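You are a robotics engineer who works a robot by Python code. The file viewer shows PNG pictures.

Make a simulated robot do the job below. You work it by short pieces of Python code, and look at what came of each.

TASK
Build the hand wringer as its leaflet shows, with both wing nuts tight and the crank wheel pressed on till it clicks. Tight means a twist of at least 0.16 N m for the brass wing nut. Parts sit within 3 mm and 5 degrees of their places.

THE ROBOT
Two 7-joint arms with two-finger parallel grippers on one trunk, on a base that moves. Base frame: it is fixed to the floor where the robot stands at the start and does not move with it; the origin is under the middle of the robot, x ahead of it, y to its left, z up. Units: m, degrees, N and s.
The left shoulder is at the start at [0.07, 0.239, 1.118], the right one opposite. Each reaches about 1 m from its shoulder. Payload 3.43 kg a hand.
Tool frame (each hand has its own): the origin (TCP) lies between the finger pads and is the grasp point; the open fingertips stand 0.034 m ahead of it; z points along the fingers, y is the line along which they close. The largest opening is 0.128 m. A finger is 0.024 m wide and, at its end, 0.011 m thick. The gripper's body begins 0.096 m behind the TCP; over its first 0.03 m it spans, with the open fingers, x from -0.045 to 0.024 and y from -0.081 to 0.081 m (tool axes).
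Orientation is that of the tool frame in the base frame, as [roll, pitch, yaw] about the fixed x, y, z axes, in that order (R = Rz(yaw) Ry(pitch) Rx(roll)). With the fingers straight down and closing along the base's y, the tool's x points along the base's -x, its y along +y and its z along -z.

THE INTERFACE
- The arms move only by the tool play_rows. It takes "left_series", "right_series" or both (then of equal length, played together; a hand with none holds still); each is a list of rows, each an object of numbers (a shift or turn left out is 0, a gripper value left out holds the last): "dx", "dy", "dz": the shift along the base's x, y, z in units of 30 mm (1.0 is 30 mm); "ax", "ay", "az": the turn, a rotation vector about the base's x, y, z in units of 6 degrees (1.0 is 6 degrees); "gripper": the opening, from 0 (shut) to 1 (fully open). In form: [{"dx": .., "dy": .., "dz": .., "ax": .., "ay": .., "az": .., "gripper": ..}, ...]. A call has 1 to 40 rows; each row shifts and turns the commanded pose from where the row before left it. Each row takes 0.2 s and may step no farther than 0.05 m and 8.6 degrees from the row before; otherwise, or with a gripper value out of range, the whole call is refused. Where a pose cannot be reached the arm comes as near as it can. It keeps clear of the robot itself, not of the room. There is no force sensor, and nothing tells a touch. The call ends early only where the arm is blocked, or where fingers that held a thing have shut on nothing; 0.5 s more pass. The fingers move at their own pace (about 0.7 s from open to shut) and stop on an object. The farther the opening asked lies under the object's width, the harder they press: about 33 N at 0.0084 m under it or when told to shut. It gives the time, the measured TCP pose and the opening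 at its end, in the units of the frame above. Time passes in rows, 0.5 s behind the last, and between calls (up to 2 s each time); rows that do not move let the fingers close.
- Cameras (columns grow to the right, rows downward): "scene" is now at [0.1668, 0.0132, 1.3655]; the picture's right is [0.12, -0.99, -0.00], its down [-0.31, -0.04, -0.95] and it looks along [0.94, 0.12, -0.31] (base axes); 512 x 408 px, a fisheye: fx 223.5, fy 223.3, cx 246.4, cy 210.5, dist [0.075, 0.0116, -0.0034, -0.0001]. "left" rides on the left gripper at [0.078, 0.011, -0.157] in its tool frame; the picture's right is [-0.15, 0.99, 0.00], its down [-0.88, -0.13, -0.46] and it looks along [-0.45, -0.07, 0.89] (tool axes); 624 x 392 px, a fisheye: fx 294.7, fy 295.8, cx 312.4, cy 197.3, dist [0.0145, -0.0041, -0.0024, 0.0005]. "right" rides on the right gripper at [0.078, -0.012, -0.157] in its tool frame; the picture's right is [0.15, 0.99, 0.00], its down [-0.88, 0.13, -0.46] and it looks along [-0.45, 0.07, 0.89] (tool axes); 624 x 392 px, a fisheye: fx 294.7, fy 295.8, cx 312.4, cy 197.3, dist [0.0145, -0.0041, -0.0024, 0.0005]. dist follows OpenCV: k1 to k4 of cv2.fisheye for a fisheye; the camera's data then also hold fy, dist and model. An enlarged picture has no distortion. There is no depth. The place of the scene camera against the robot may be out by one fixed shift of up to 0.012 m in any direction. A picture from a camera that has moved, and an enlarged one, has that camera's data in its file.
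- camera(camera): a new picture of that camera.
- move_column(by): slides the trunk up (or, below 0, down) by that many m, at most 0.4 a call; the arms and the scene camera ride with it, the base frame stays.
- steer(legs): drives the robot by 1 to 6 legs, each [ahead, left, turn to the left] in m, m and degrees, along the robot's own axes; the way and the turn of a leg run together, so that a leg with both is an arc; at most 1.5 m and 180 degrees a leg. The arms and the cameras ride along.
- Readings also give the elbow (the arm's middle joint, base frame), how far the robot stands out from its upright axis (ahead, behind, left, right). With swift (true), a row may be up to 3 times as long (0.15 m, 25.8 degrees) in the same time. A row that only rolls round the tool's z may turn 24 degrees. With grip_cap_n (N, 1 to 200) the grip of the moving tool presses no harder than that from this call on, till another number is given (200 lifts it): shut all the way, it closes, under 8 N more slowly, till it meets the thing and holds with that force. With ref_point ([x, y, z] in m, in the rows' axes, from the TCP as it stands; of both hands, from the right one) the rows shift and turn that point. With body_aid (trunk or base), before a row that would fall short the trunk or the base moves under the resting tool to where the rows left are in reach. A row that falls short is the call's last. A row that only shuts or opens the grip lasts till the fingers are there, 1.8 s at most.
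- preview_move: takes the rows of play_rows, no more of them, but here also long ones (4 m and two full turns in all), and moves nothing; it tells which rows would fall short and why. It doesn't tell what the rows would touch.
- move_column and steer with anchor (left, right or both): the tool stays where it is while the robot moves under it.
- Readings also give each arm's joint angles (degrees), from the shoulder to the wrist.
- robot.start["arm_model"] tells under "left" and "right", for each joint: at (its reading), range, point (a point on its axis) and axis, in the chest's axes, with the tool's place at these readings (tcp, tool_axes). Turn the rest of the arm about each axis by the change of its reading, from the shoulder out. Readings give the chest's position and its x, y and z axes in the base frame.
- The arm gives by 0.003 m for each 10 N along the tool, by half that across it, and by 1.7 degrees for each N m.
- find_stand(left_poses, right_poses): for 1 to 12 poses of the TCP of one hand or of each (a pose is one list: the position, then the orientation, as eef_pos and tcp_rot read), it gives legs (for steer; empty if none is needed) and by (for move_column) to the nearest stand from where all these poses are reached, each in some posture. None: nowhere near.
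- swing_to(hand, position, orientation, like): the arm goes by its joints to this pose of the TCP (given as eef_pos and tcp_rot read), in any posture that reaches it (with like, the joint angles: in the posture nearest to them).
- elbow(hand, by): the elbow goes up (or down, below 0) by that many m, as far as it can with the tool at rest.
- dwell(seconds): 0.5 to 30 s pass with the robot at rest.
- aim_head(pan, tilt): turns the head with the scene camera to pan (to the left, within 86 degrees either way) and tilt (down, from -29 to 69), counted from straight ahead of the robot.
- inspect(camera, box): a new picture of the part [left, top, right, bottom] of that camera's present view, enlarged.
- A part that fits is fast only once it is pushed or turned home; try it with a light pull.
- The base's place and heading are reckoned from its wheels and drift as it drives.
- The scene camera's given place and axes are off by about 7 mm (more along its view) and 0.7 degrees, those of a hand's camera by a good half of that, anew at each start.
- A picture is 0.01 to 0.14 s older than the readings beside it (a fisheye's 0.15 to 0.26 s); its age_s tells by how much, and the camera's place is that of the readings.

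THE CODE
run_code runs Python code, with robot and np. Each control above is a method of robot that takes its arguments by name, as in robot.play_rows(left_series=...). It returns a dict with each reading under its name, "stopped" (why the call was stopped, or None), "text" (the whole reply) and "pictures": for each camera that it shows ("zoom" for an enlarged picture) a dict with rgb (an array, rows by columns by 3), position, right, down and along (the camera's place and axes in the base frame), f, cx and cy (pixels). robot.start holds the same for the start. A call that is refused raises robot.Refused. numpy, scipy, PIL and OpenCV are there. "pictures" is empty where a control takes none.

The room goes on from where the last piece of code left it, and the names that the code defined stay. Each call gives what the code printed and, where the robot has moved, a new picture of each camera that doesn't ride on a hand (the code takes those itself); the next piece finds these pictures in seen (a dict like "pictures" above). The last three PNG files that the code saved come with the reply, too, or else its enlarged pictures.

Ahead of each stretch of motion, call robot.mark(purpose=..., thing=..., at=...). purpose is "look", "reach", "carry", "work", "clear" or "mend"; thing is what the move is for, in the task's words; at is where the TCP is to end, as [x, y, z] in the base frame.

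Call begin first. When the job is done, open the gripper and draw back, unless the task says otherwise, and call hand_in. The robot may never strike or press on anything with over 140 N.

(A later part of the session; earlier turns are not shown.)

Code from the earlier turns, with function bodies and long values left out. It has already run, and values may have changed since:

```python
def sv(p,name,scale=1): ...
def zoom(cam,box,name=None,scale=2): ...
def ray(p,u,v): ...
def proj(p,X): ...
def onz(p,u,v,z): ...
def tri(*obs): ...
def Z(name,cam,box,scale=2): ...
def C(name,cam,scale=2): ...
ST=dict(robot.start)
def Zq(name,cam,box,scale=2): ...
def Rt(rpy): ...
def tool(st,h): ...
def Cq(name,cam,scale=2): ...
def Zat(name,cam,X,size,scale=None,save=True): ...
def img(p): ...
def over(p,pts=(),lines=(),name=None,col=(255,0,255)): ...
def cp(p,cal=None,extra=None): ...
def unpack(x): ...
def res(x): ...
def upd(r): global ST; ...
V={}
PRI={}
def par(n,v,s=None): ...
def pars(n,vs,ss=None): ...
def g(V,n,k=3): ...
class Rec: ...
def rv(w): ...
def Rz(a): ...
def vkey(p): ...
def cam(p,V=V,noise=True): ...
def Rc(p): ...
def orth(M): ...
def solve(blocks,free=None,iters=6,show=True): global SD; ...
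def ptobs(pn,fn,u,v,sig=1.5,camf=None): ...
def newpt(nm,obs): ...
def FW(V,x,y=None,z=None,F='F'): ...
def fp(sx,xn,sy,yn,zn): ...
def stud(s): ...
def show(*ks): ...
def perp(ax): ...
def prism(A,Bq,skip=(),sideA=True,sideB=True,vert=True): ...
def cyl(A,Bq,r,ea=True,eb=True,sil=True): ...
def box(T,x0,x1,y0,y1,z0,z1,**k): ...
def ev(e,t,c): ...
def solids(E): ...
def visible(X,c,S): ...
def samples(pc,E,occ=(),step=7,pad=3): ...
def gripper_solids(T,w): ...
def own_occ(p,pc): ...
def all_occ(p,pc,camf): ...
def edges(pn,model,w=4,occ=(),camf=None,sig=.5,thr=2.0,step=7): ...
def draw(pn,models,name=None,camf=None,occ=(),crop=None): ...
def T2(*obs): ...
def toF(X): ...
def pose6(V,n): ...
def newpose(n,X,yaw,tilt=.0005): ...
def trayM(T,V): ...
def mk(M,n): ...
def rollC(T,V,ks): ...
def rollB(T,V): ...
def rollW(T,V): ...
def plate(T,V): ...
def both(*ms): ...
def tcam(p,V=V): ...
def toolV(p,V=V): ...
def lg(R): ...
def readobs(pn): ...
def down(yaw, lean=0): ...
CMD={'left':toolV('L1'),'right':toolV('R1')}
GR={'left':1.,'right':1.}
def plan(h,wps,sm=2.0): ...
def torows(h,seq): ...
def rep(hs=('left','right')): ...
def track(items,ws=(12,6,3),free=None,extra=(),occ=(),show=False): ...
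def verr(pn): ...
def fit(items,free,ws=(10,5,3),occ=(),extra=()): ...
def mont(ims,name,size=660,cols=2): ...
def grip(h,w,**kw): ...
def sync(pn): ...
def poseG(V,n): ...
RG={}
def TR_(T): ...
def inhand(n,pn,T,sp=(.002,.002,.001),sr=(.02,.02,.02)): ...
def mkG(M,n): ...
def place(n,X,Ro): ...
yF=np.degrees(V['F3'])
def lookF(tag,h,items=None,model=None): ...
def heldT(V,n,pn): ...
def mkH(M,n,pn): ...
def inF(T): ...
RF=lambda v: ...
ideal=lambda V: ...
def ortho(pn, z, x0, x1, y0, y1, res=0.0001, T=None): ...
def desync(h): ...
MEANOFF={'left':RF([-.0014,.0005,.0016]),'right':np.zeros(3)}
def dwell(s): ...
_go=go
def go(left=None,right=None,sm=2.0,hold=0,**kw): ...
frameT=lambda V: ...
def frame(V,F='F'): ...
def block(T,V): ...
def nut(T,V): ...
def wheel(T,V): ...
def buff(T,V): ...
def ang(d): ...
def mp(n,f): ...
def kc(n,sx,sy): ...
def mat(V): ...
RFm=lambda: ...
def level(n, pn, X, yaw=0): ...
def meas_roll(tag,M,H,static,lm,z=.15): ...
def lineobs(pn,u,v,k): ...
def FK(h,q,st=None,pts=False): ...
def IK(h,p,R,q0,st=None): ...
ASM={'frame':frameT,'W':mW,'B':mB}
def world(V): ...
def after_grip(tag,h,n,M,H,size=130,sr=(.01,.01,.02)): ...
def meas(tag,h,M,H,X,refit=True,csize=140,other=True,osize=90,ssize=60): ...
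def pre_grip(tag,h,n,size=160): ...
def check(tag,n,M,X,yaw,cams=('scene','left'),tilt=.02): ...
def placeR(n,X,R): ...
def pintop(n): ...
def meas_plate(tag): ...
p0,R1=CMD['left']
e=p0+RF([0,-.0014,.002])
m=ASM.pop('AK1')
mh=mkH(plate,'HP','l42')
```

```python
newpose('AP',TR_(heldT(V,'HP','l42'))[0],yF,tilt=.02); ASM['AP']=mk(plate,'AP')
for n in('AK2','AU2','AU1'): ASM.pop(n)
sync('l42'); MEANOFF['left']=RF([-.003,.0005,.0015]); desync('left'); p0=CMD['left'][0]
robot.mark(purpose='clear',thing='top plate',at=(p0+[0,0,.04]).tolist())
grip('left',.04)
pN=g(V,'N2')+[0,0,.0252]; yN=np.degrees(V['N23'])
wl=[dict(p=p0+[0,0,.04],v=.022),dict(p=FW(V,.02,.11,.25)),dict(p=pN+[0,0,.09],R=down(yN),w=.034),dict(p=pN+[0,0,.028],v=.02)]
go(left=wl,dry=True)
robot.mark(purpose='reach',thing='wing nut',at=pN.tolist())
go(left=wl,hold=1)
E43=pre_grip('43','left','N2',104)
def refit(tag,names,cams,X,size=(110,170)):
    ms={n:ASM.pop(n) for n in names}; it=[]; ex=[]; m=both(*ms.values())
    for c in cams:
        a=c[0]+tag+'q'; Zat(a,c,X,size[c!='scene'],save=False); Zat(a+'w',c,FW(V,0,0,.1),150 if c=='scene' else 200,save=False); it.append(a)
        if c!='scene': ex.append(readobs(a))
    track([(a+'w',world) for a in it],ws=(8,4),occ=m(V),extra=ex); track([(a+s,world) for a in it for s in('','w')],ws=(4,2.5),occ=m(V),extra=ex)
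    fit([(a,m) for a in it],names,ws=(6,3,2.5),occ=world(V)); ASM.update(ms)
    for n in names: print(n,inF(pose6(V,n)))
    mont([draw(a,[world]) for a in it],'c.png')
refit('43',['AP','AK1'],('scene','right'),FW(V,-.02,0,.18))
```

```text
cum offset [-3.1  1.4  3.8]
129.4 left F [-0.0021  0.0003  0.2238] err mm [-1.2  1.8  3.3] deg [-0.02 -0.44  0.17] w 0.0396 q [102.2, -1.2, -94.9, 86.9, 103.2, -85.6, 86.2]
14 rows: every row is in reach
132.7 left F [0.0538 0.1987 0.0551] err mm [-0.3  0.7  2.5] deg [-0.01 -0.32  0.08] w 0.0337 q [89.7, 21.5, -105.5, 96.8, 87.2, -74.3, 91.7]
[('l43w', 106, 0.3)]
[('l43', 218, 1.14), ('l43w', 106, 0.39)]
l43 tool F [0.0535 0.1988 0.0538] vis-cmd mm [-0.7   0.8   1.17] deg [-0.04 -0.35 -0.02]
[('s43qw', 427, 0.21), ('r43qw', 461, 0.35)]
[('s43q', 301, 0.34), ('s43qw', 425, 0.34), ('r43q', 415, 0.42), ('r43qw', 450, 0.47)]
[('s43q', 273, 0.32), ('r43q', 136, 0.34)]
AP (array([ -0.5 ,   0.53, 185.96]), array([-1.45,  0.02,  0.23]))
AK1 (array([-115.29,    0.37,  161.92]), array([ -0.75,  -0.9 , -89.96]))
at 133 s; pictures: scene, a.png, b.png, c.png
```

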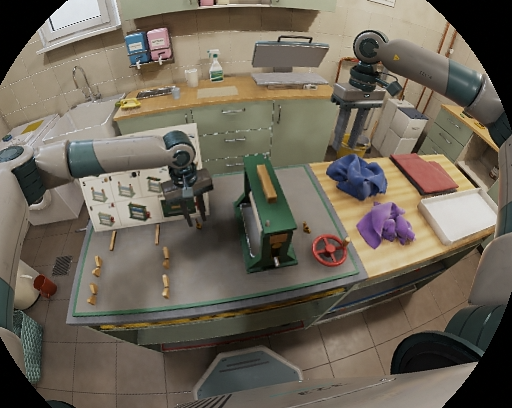

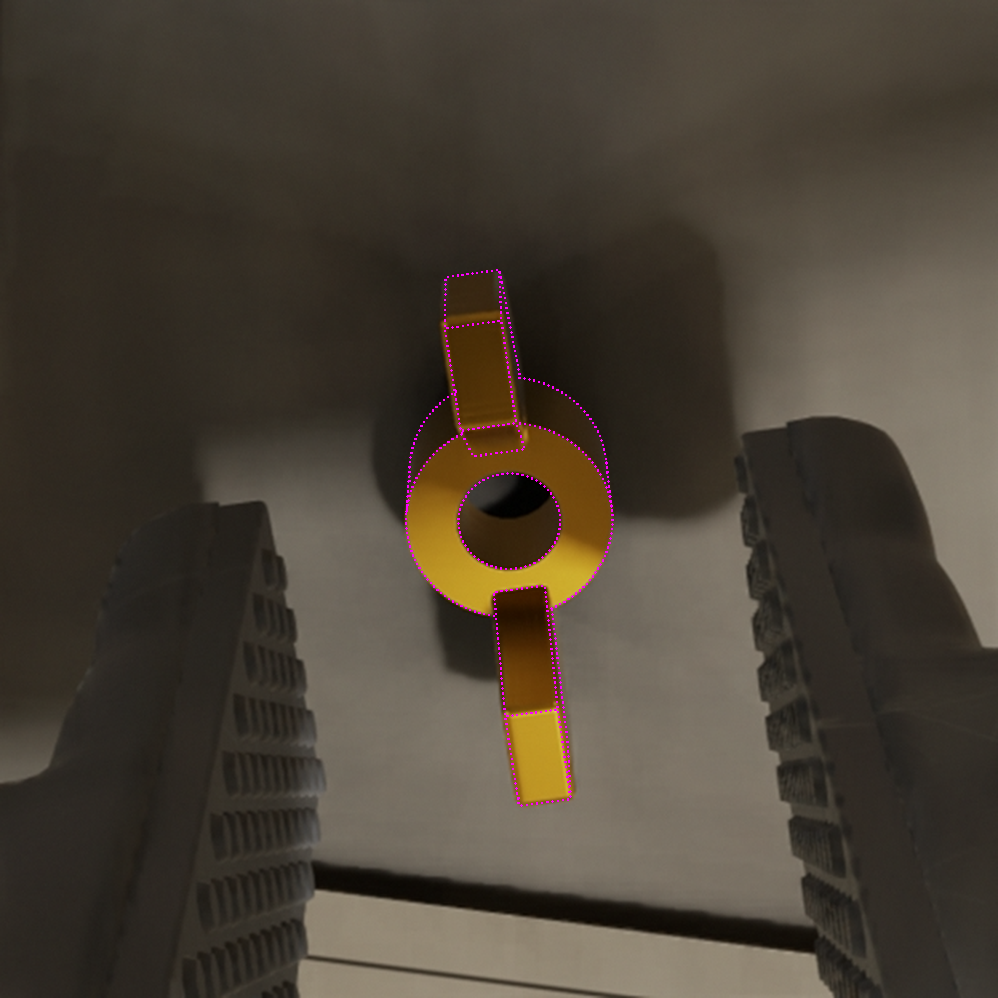

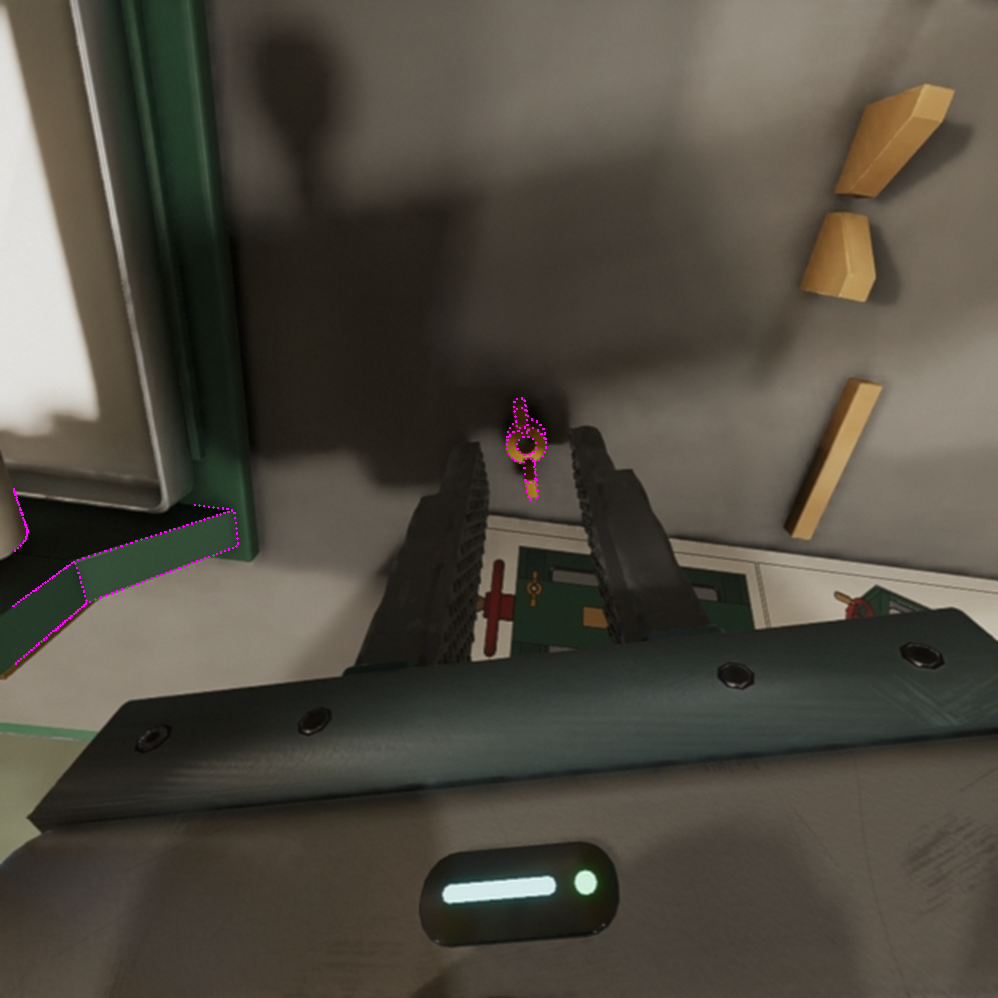

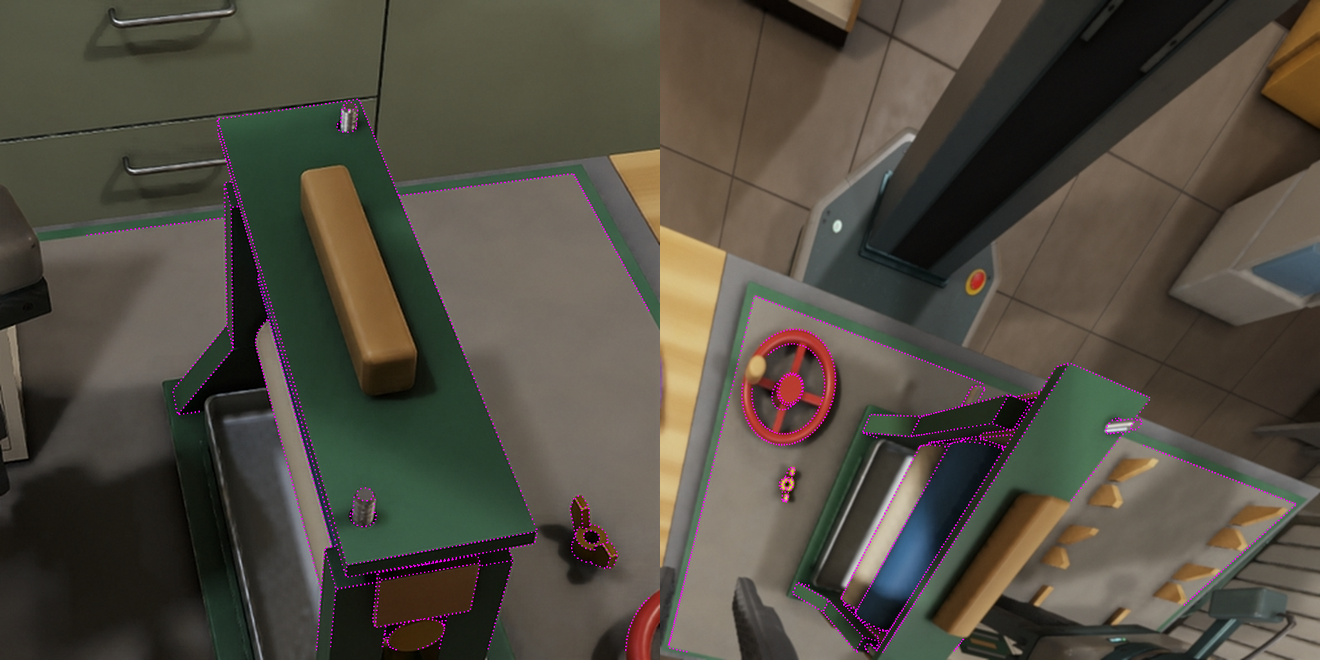

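```python
sync('l43')
robot.mark(purpose='reach',thing='wing nut',at=pN.tolist())
go(left=[dict(p=pN+RF([-.0002,.0002,-.0005]),R=down(yN),v=.012)],sm=1.5)
grip('left',0,grip_cap_n=20)
after_grip('44','left','N2',nut,'HN2',104,sr=(.005,.005,.05))
```

```text
cum offset [-3.7  1.3  2.7]
133.9 left F [0.0546 0.1971 0.0238] err mm [ 0.6 -1.  -0.3] deg [ 0.04  0.22 -0.02] w 0.0337 q [86.9, 20.6, -106.2, 94.6, 85.5, -73.0, 90.9]
135.4 left F [0.0555 0.1969 0.0238] err mm [ 1.5 -1.3 -0.3] deg [ 0.22 -0.04 -0.22] w 0.0161 q [86.9, 20.6, -106.3, 94.7, 85.2, -73.0, 91.1]
[('l44w', 41, 0.33)]
l44 tool F [0.0558 0.1975 0.0229] vis-cmd mm [ 1.79 -0.61 -1.21] deg [ 0.18 -0.06 -0.13]
[('l44', 231, 1.23)]
[0.0004 0.0002 0.0233] [[-1.      0.0056 -0.0038]
 [ 0.0055  0.9999  0.0161]
 [ 0.0039  0.016  -0.9999]]
cum offset [-1.9  0.7  1.5]
at 135 s; pictures: scene, g.png
```

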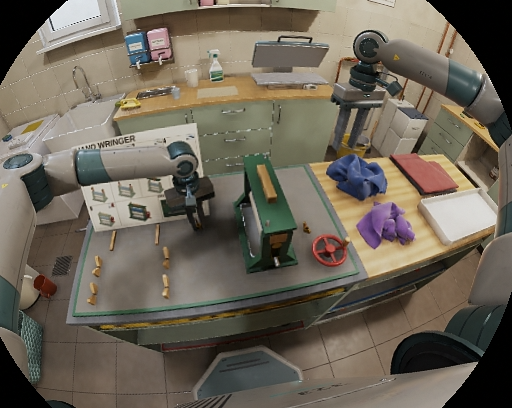

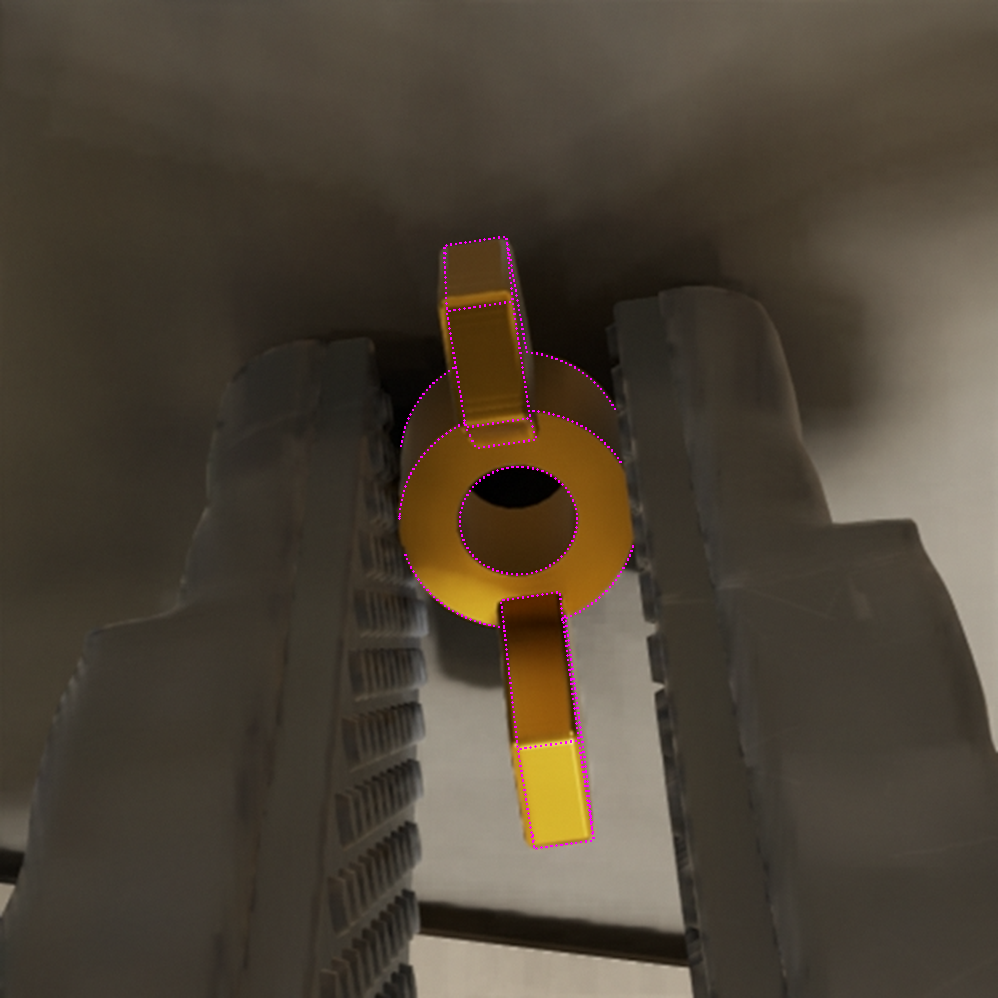

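```python
V['nt']=.0024;V['n2x']=.0122;V['n2z']=.011;V['n3z']=.011;V['n3x']=.0206
RG['HN2']=np.diag([-1.,1,-1]); pars('HN2',list(g(V,'HN2'))+[0,0,0],[.002,.0005,.001,.001,.005,.3])
sN=stud(-1)(V); q=np.array(ST['left_joint angles'])
for dy in(45,60): print(dy,IK('left',sN+[0,0,.04],down(yF+dy),q)[0].round(0))
Rn=down(yF+52); desync('left'); p0=CMD['left'][0]
wl=[dict(p=p0+RF([-.003,0,.06]),v=.03),dict(placeR('HN2',sN+RF([.035,.05,.042]),Rn)),dict(placeR('HN2',sN+[0,0,.034],Rn),v=.022),dict(placeR('HN2',sN+[0,0,.017],Rn),v=.009)]
go(left=wl,dry=True)
robot.mark(purpose='carry',thing='wing nut',at=placeR('HN2',sN+[0,0,.008],Rn)['p'].tolist())
go(left=wl,hold=2)
meas('45','left',nut,'HN2',sN+[0,0,.008],csize=130,ssize=45,osize=45); print('stud',toF(sN)*1000)
```

```text
45 [109.   1. -96. 109. 106. -80. 149.]
60 [110.   1. -98. 109. 107. -78. 163.]
16 rows: every row is in reach
139.0 left F [-0.117   0.0245  0.2399] err mm [-2.4 -0.7  1.6] deg [-0.2  -0.1   0.01] w 0.0161 q [108.2, 2.0, -94.5, 109.5, 105.7, -80.2, 156.6]
[('l45w', 437, 0.21), ('s45w', 431, 0.21), ('r45w', 765, 0.4)]
[('l45w', 428, 0.27), ('s45w', 429, 0.4), ('r45w', 752, 0.51), ('l45', 197, 0.21), ('s45', 356, 0.61), ('r45', 255, 0.6)]
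l45 tool F [-0.1164  0.0254  0.2397] vis-cmd mm [-1.75  0.22  1.42] deg [-0.2  -0.12 -0.06]
[('l45', 183, 0.73), ('s45', 31, 1.15), ('r45', 27, 0.89)]
in-hand change [ 0.01 -0.12  0.    0.02 11.18  1.97]
part in frame (array([-116.67,   25.04,  216.37]), array([-0.22,  0.72, 52.04]))
stud [-115.0552   24.9843  197.9523]
at 139 s; pictures: scene, a.png, b.png, c.png
```

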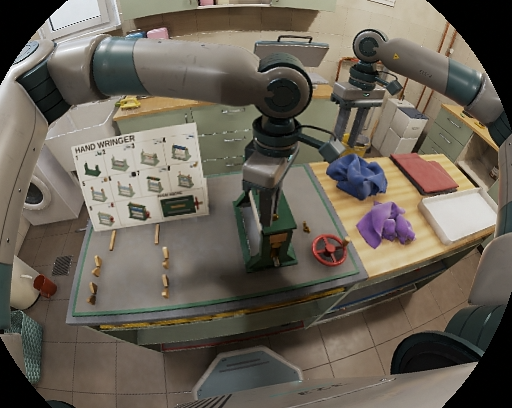

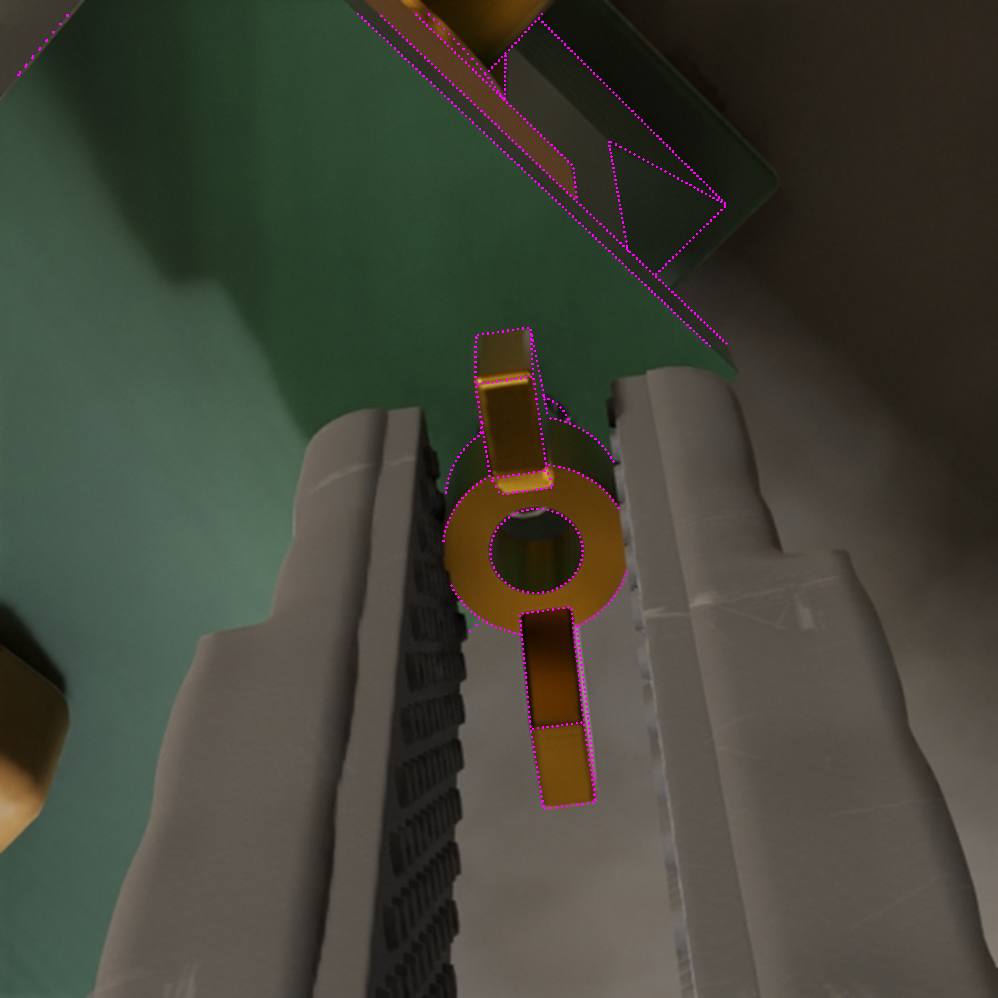

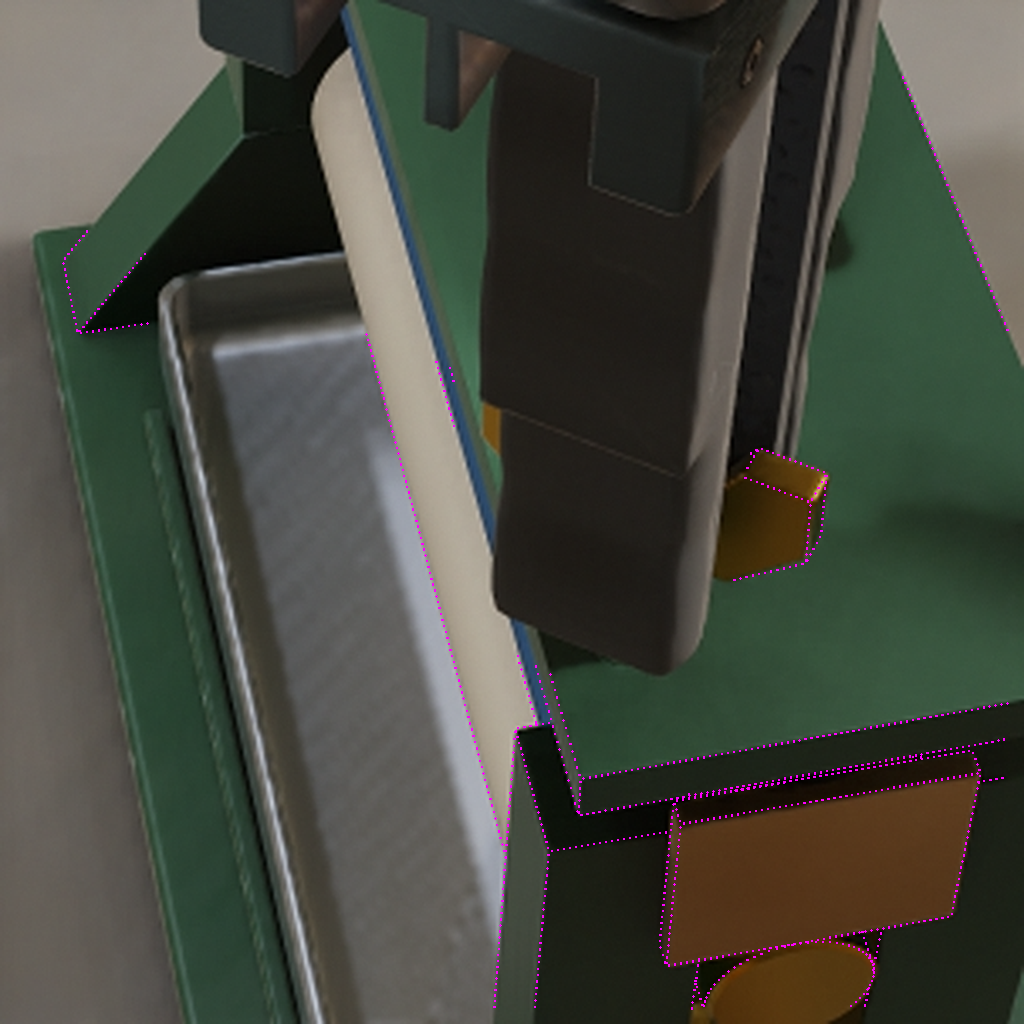

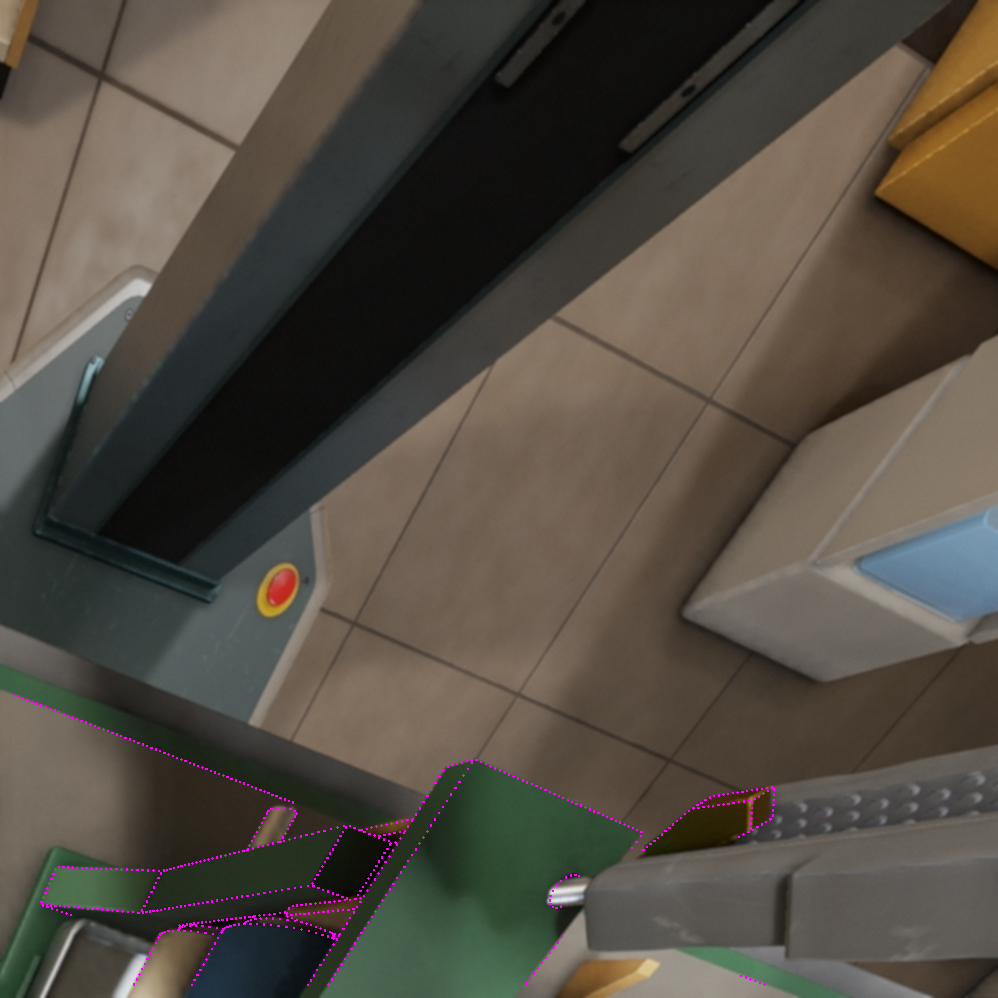

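```python
sync('l45'); p0,R1=CMD['left']
robot.mark(purpose='carry',thing='wing nut',at=placeR('HN2',sN+[0,0,.008],Rn)['p'].tolist())
go(left=[dict(p=p0+RF([.0012,0,-.003]),R=Rn,T=1),dict(p=p0+RF([.0012,0,-.0054]),T=1)],sm=1,hold=1)
meas('46','left',nut,'HN2',sN+[0,0,.008],csize=130,ssize=45,other=False,refit=False);
```

```text
cum offset [-4.7  0.7  2.9]
139.9 left F [-0.114   0.0234  0.234 ] err mm [ 1.2 -2.  -0.3] deg [ 0.38 -0.17  0.01] w 0.0161 q [107.9, 1.6, -95.0, 109.2, 105.4, -80.4, 156.6]
[('l46w', 431, 0.23), ('s46w', 434, 0.2)]
[('l46w', 424, 0.28), ('s46w', 431, 0.42), ('l46', 159, 0.24), ('s46', 350, 0.62)]
l46 tool F [-0.1152  0.0253  0.235 ] vis-cmd mm [-0.03 -0.08  0.68] deg [ 0.29 -0.11 -0.07]
part in frame (array([-115.5 ,   25.16,  211.65]), array([ 0.09,  0.34, 52.03]))
at 140 s; pictures: scene, a.png, b.png
```

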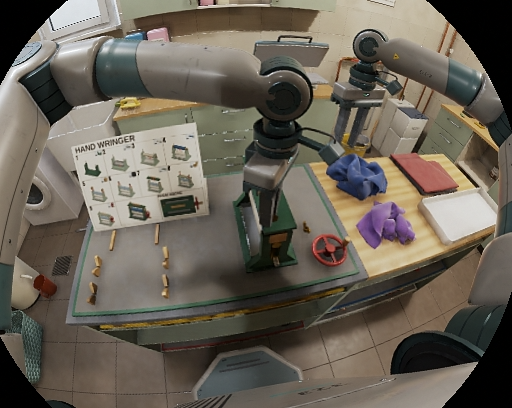

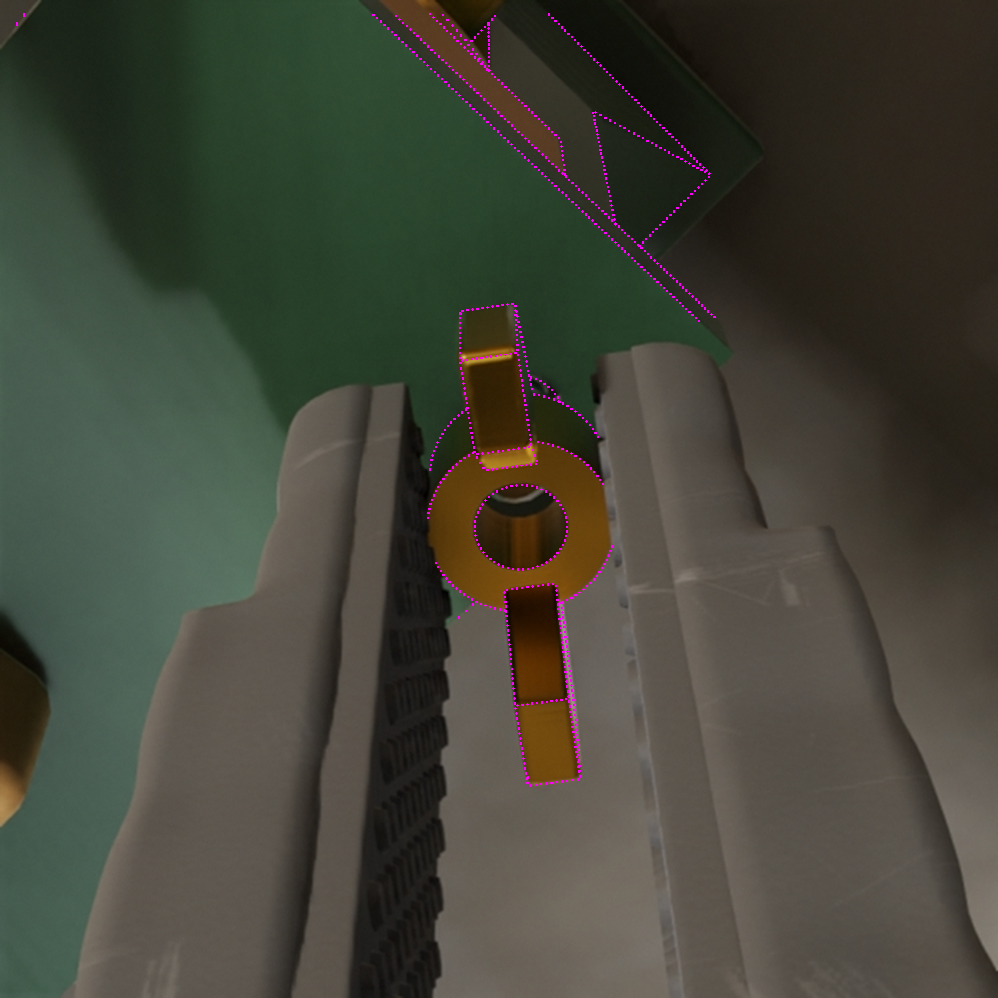

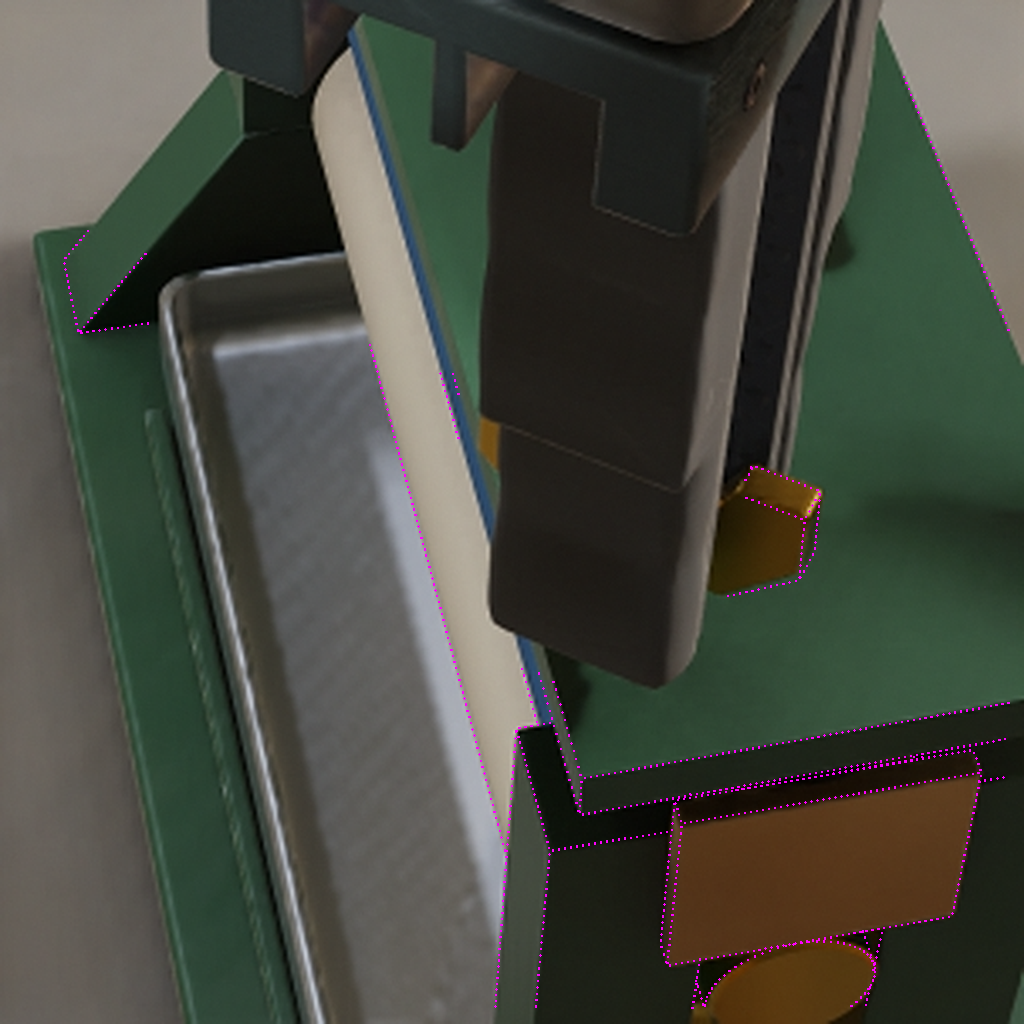

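```python
sync('l46'); p0,R1=CMD['left']
go(left=[dict(p=p0+RF([.0003,-.0001,-.0065]),v=.0025)],sm=1,hold=1)
meas('47','left',nut,'HN2',sN+[0,0,.008],csize=130,ssize=45,other=False);
```

```text
cum offset [-4.8  0.6  3.6]
141.0 left F [-0.1142  0.0239  0.2284] err mm [ 0.7 -1.3 -0.1] deg [ 0.09 -0.06  0.08] w 0.0161 q [107.4, 1.6, -95.6, 109.4, 104.6, -80.0, 156.7]
[('l47w', 434, 0.23), ('s47w', 427, 0.19)]
[('l47w', 427, 0.31), ('s47w', 426, 0.42), ('l47', 145, 0.26), ('s47', 330, 0.55)]
l47 tool F [-0.1144  0.0252  0.2281] vis-cmd mm [ 0.46  0.06 -0.35] deg [ 0.02 -0.06 -0.01]
[('l47', 188, 0.73), ('s47', 29, 1.25)]
in-hand change [ 0.09  0.06 -0.36 -0.2   1.38 -1.75]
part in frame (array([-114.83,   25.09,  205.15]), array([ 0.04,  0.37, 51.92]))
at 141 s; pictures: scene, a.png, b.png
```

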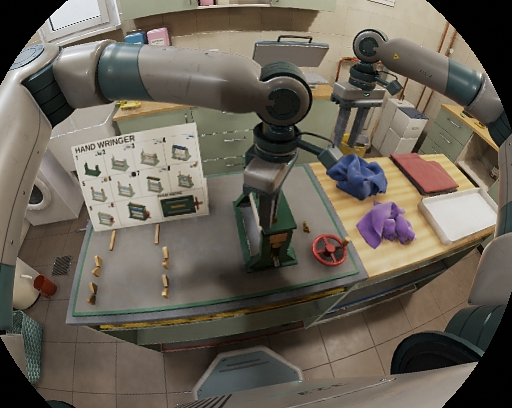

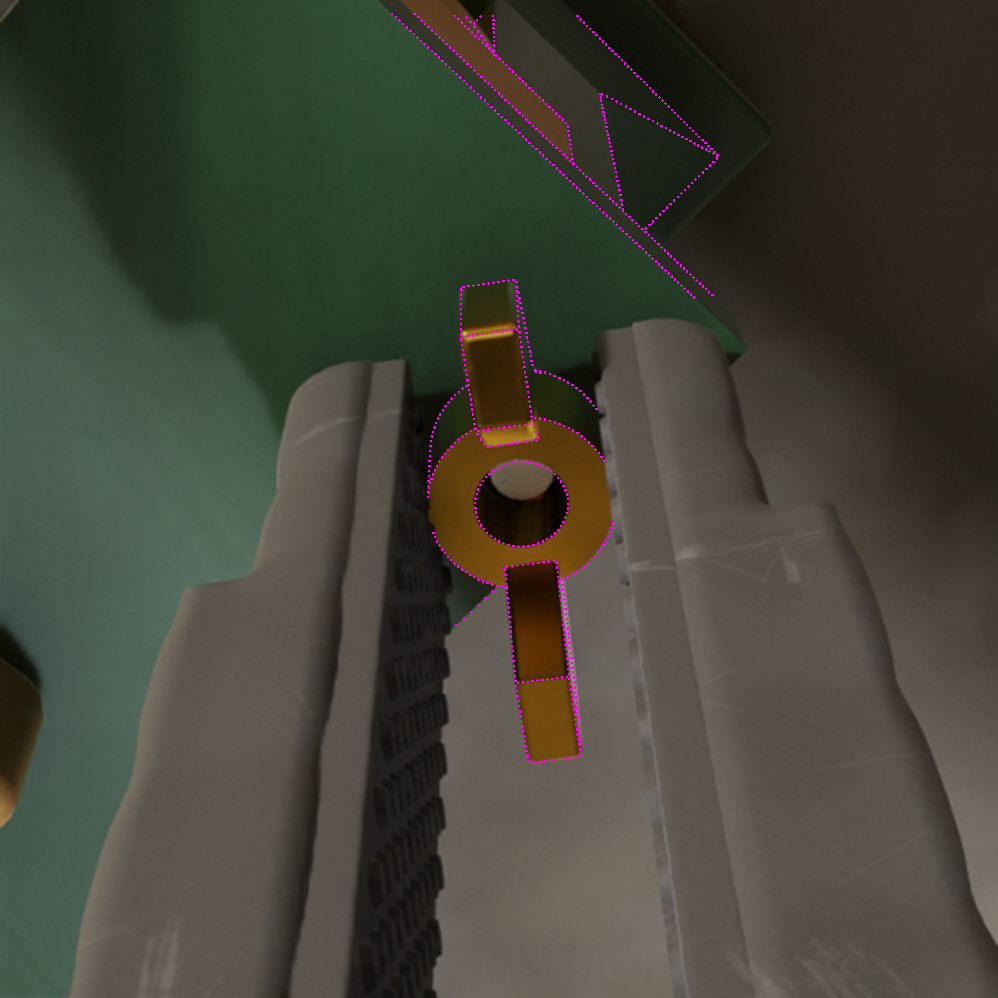

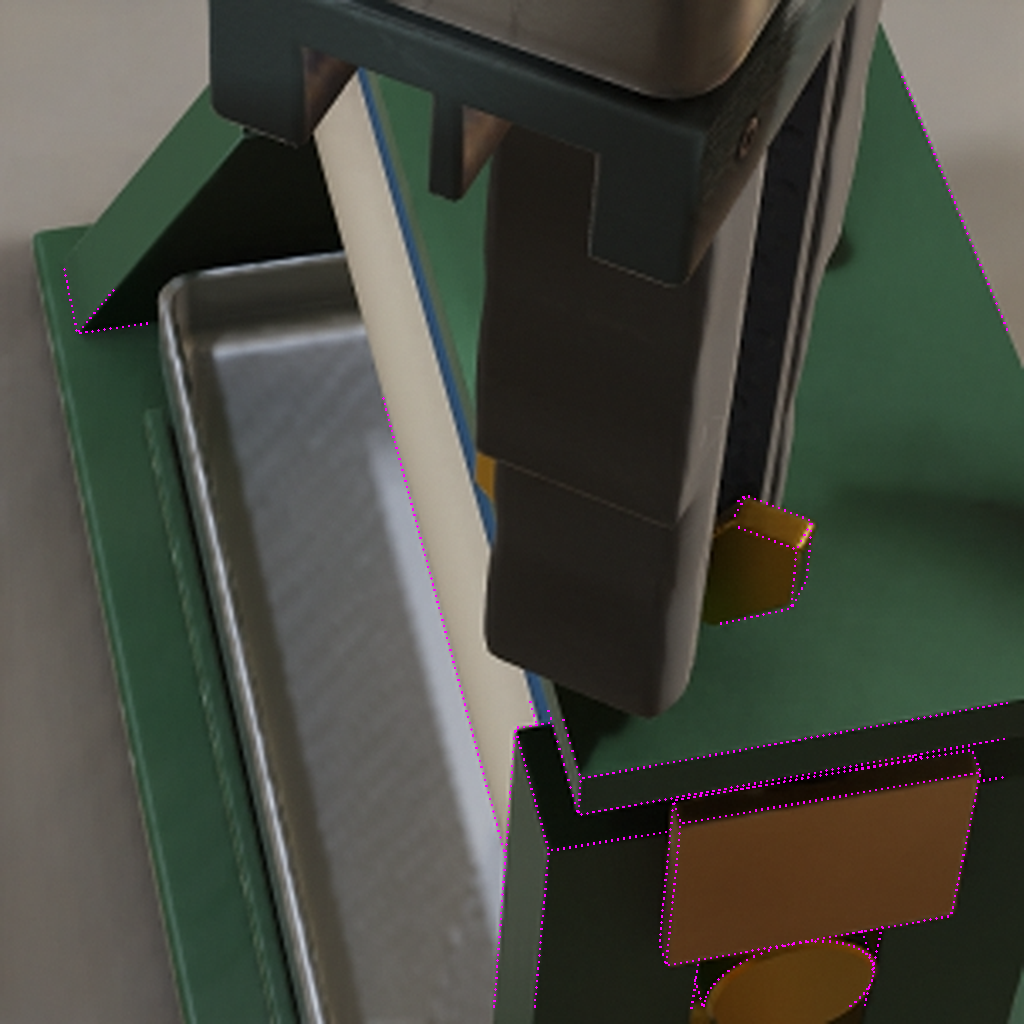

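```python
sync('l47'); p0,R1=CMD['left']
robot.mark(purpose='work',thing='wing nut',at=(p0+[0,0,-.0045]).tolist())
go(left=[dict(p=p0+RF([0,0,-.0045]),v=.0025)],sm=1,hold=1)
meas('48','left',nut,'HN2',sN+[0,0,.008],csize=130,ssize=45,other=False);
```

```text
cum offset [-4.3  0.7  3.2]
141.9 left F [-0.1142  0.024   0.2282] err mm [ 0.2 -1.2  4.6] deg [-0.07 -0.01  0.09] w 0.0161 q [107.2, 1.6, -95.6, 109.3, 104.5, -79.9, 156.6]
[('l48w', 433, 0.22), ('s48w', 427, 0.2)]
[('l48w', 429, 0.29), ('s48w', 425, 0.41), ('l48', 147, 0.28), ('s48', 331, 0.59)]
l48 tool F [-0.1148  0.0253  0.2275] vis-cmd mm [-0.33  0.03  3.89] deg [-0.11 -0.02  0.  ]
[('l48', 189, 0.72), ('s48', 30, 1.06)]
in-hand change [ 0.06 -0.01  0.44 -0.05 -0.52  0.67]
part in frame (array([-115.18,   25.02,  204.1 ]), array([-0.05,  0.42, 51.96]))
at 142 s; pictures: scene, a.png, b.png
```

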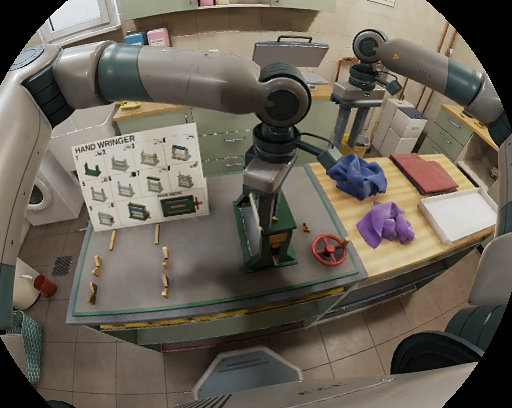

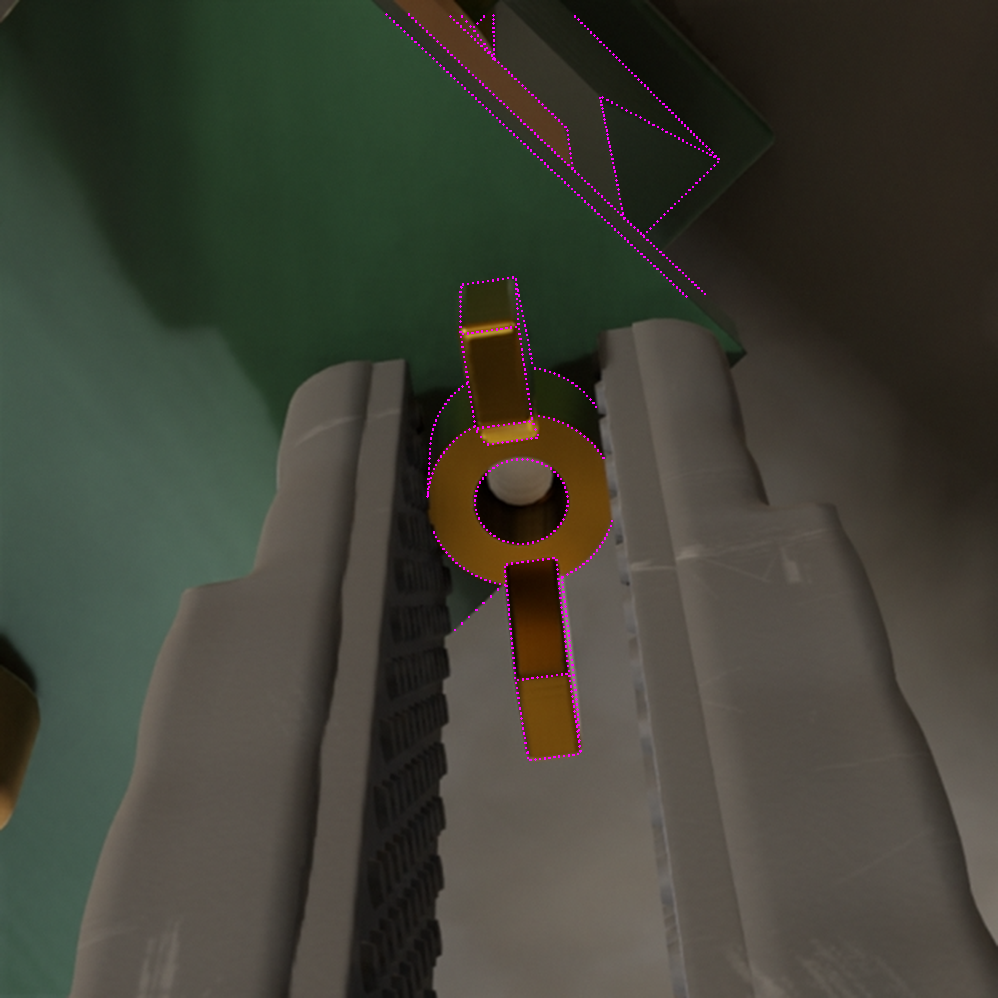

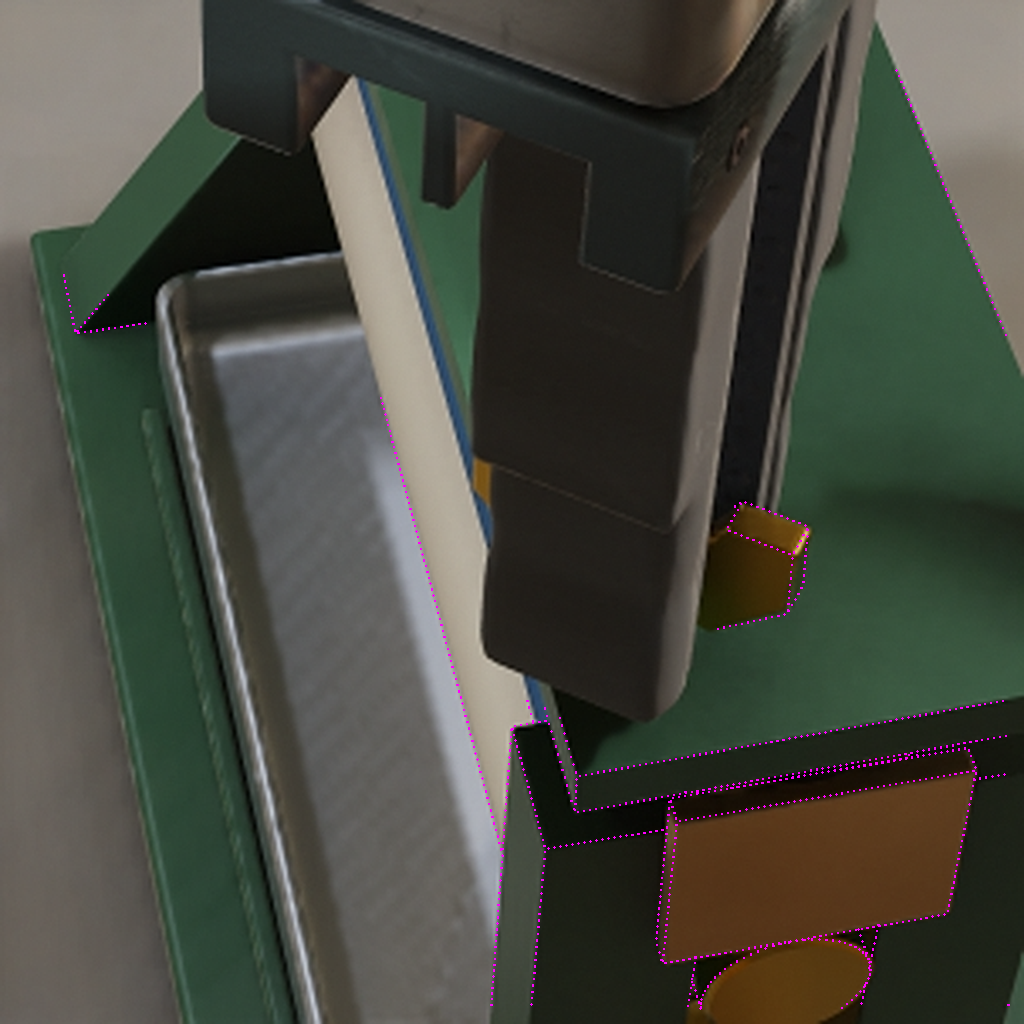

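```python
def rollseq(h,deg,step=23.,dz=0.,start=None,w=None):
    p,R,gg=start or (*CMD[h],GR[h]); n=int(np.ceil(abs(deg)/step)); out=[]
    for k in range(1,n+1): out.append((p+[0,0,dz*k/n],Rz(np.radians(deg*k/n))@R,gg if w is None else w/.128))
    return out
def meas_nut(tag,h,H,X,pic=True):
    a=h[0]+tag; s='s'+tag
    Zat(a,h,X,130,save=False); Zat(a+'w',h,CMD[h][0]+CMD[h][1]@[.03,0,.03],392,save=False); Zat(s,'scene',X,45,save=False); Zat(s+'w','scene',FW(V,0,-.02,.1),140,save=False)
    import io,contextlib
    with contextlib.redirect_stdout(io.StringIO()):
        # search the wings' angle in the hand first
        best=None; v0=g(V,H,6); mg=mkG(nut,H)
        for a0 in np.radians([0,-6,6,-12,12,-19,19,-26,26]):
            for i in range(6): V[f'{H}{i}']=v0[i]
            V[H+'5']=a0; f=fit([(a,mg,dict(camf=tcam))],lambda k:k in(H+'0',H+'1',H+'5'),ws=(12,6,3))[0]; sc=np.sum(np.exp(-f(V)**2/4))
            if best is None or sc>best[0]: best=(sc,g(V,H,6))
        for i in range(6): V[f'{H}{i}']=best[1][i]
        mh=mkH(nut,H,a); ex=[readobs(a)]; wide=[(a+'w',world),(s+'w',world)]
        track(wide,extra=ex,occ=mh(V),ws=(8,4)); bl=track(wide+[(a,world),(s,world)],extra=ex,occ=mh(V),ws=(4,2.5))
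        PRI[H+'2']=(V[H+'2'],.002); ax=lambda V:(heldT(V,H,a)([0,0,0])-X)[:2]/.0001
        b2=fit([(a,mh),(s,mh)],[H],ws=(5,3),occ=world(V),extra=[ax])
    verr(a); o,r=inF(heldT(V,H,a)); print('nut',o,r,'in hand',(g(V,H)*1000).round(2),'slip deg',np.degrees(V[H+'5']).round(2),'res',[float(np.median(np.abs(f(V))).round(2)) for f in bl+b2 if len(f.Q)])
    if pic: mont([draw(n,[world,mh]) for n in(a,s)],'a.png')
    return o[2],np.degrees(V[H+'5'])
p0,R1=CMD['left']; s0=(p0+[0,0,.001],Rz(np.radians(-8))@R1,GR['left'])
robot.mark(purpose='work',thing='wing nut',at=p0.tolist())
_go(seqs={'left':[s0]+rollseq('left',-304,start=s0)})
meas_nut('49','left','HN2',sN+[0,0,.006])
```

```text
145.5 left F [-0.1145  0.0235  0.2265] err mm [-0.  -1.8  1.9] deg [-0.15  0.02  0.59] w 0.0161 q [92.9, 1.3, -81.5, 109.3, 95.6, -97.2, -152.0]
l49 tool F [-0.1149  0.0256  0.226 ] vis-cmd mm [-0.47  0.38  1.38] deg [-0.14  0.01  1.17]
nut [-115.08   25.1   203.11] [  0.1    0.17 101.93] in hand [ 0.56  0.23 22.87] slip deg 0.85 res [0.51, 0.49, 0.23, 0.66, 0.58, 1.51]
at 146 s; pictures: scene, a.png
```

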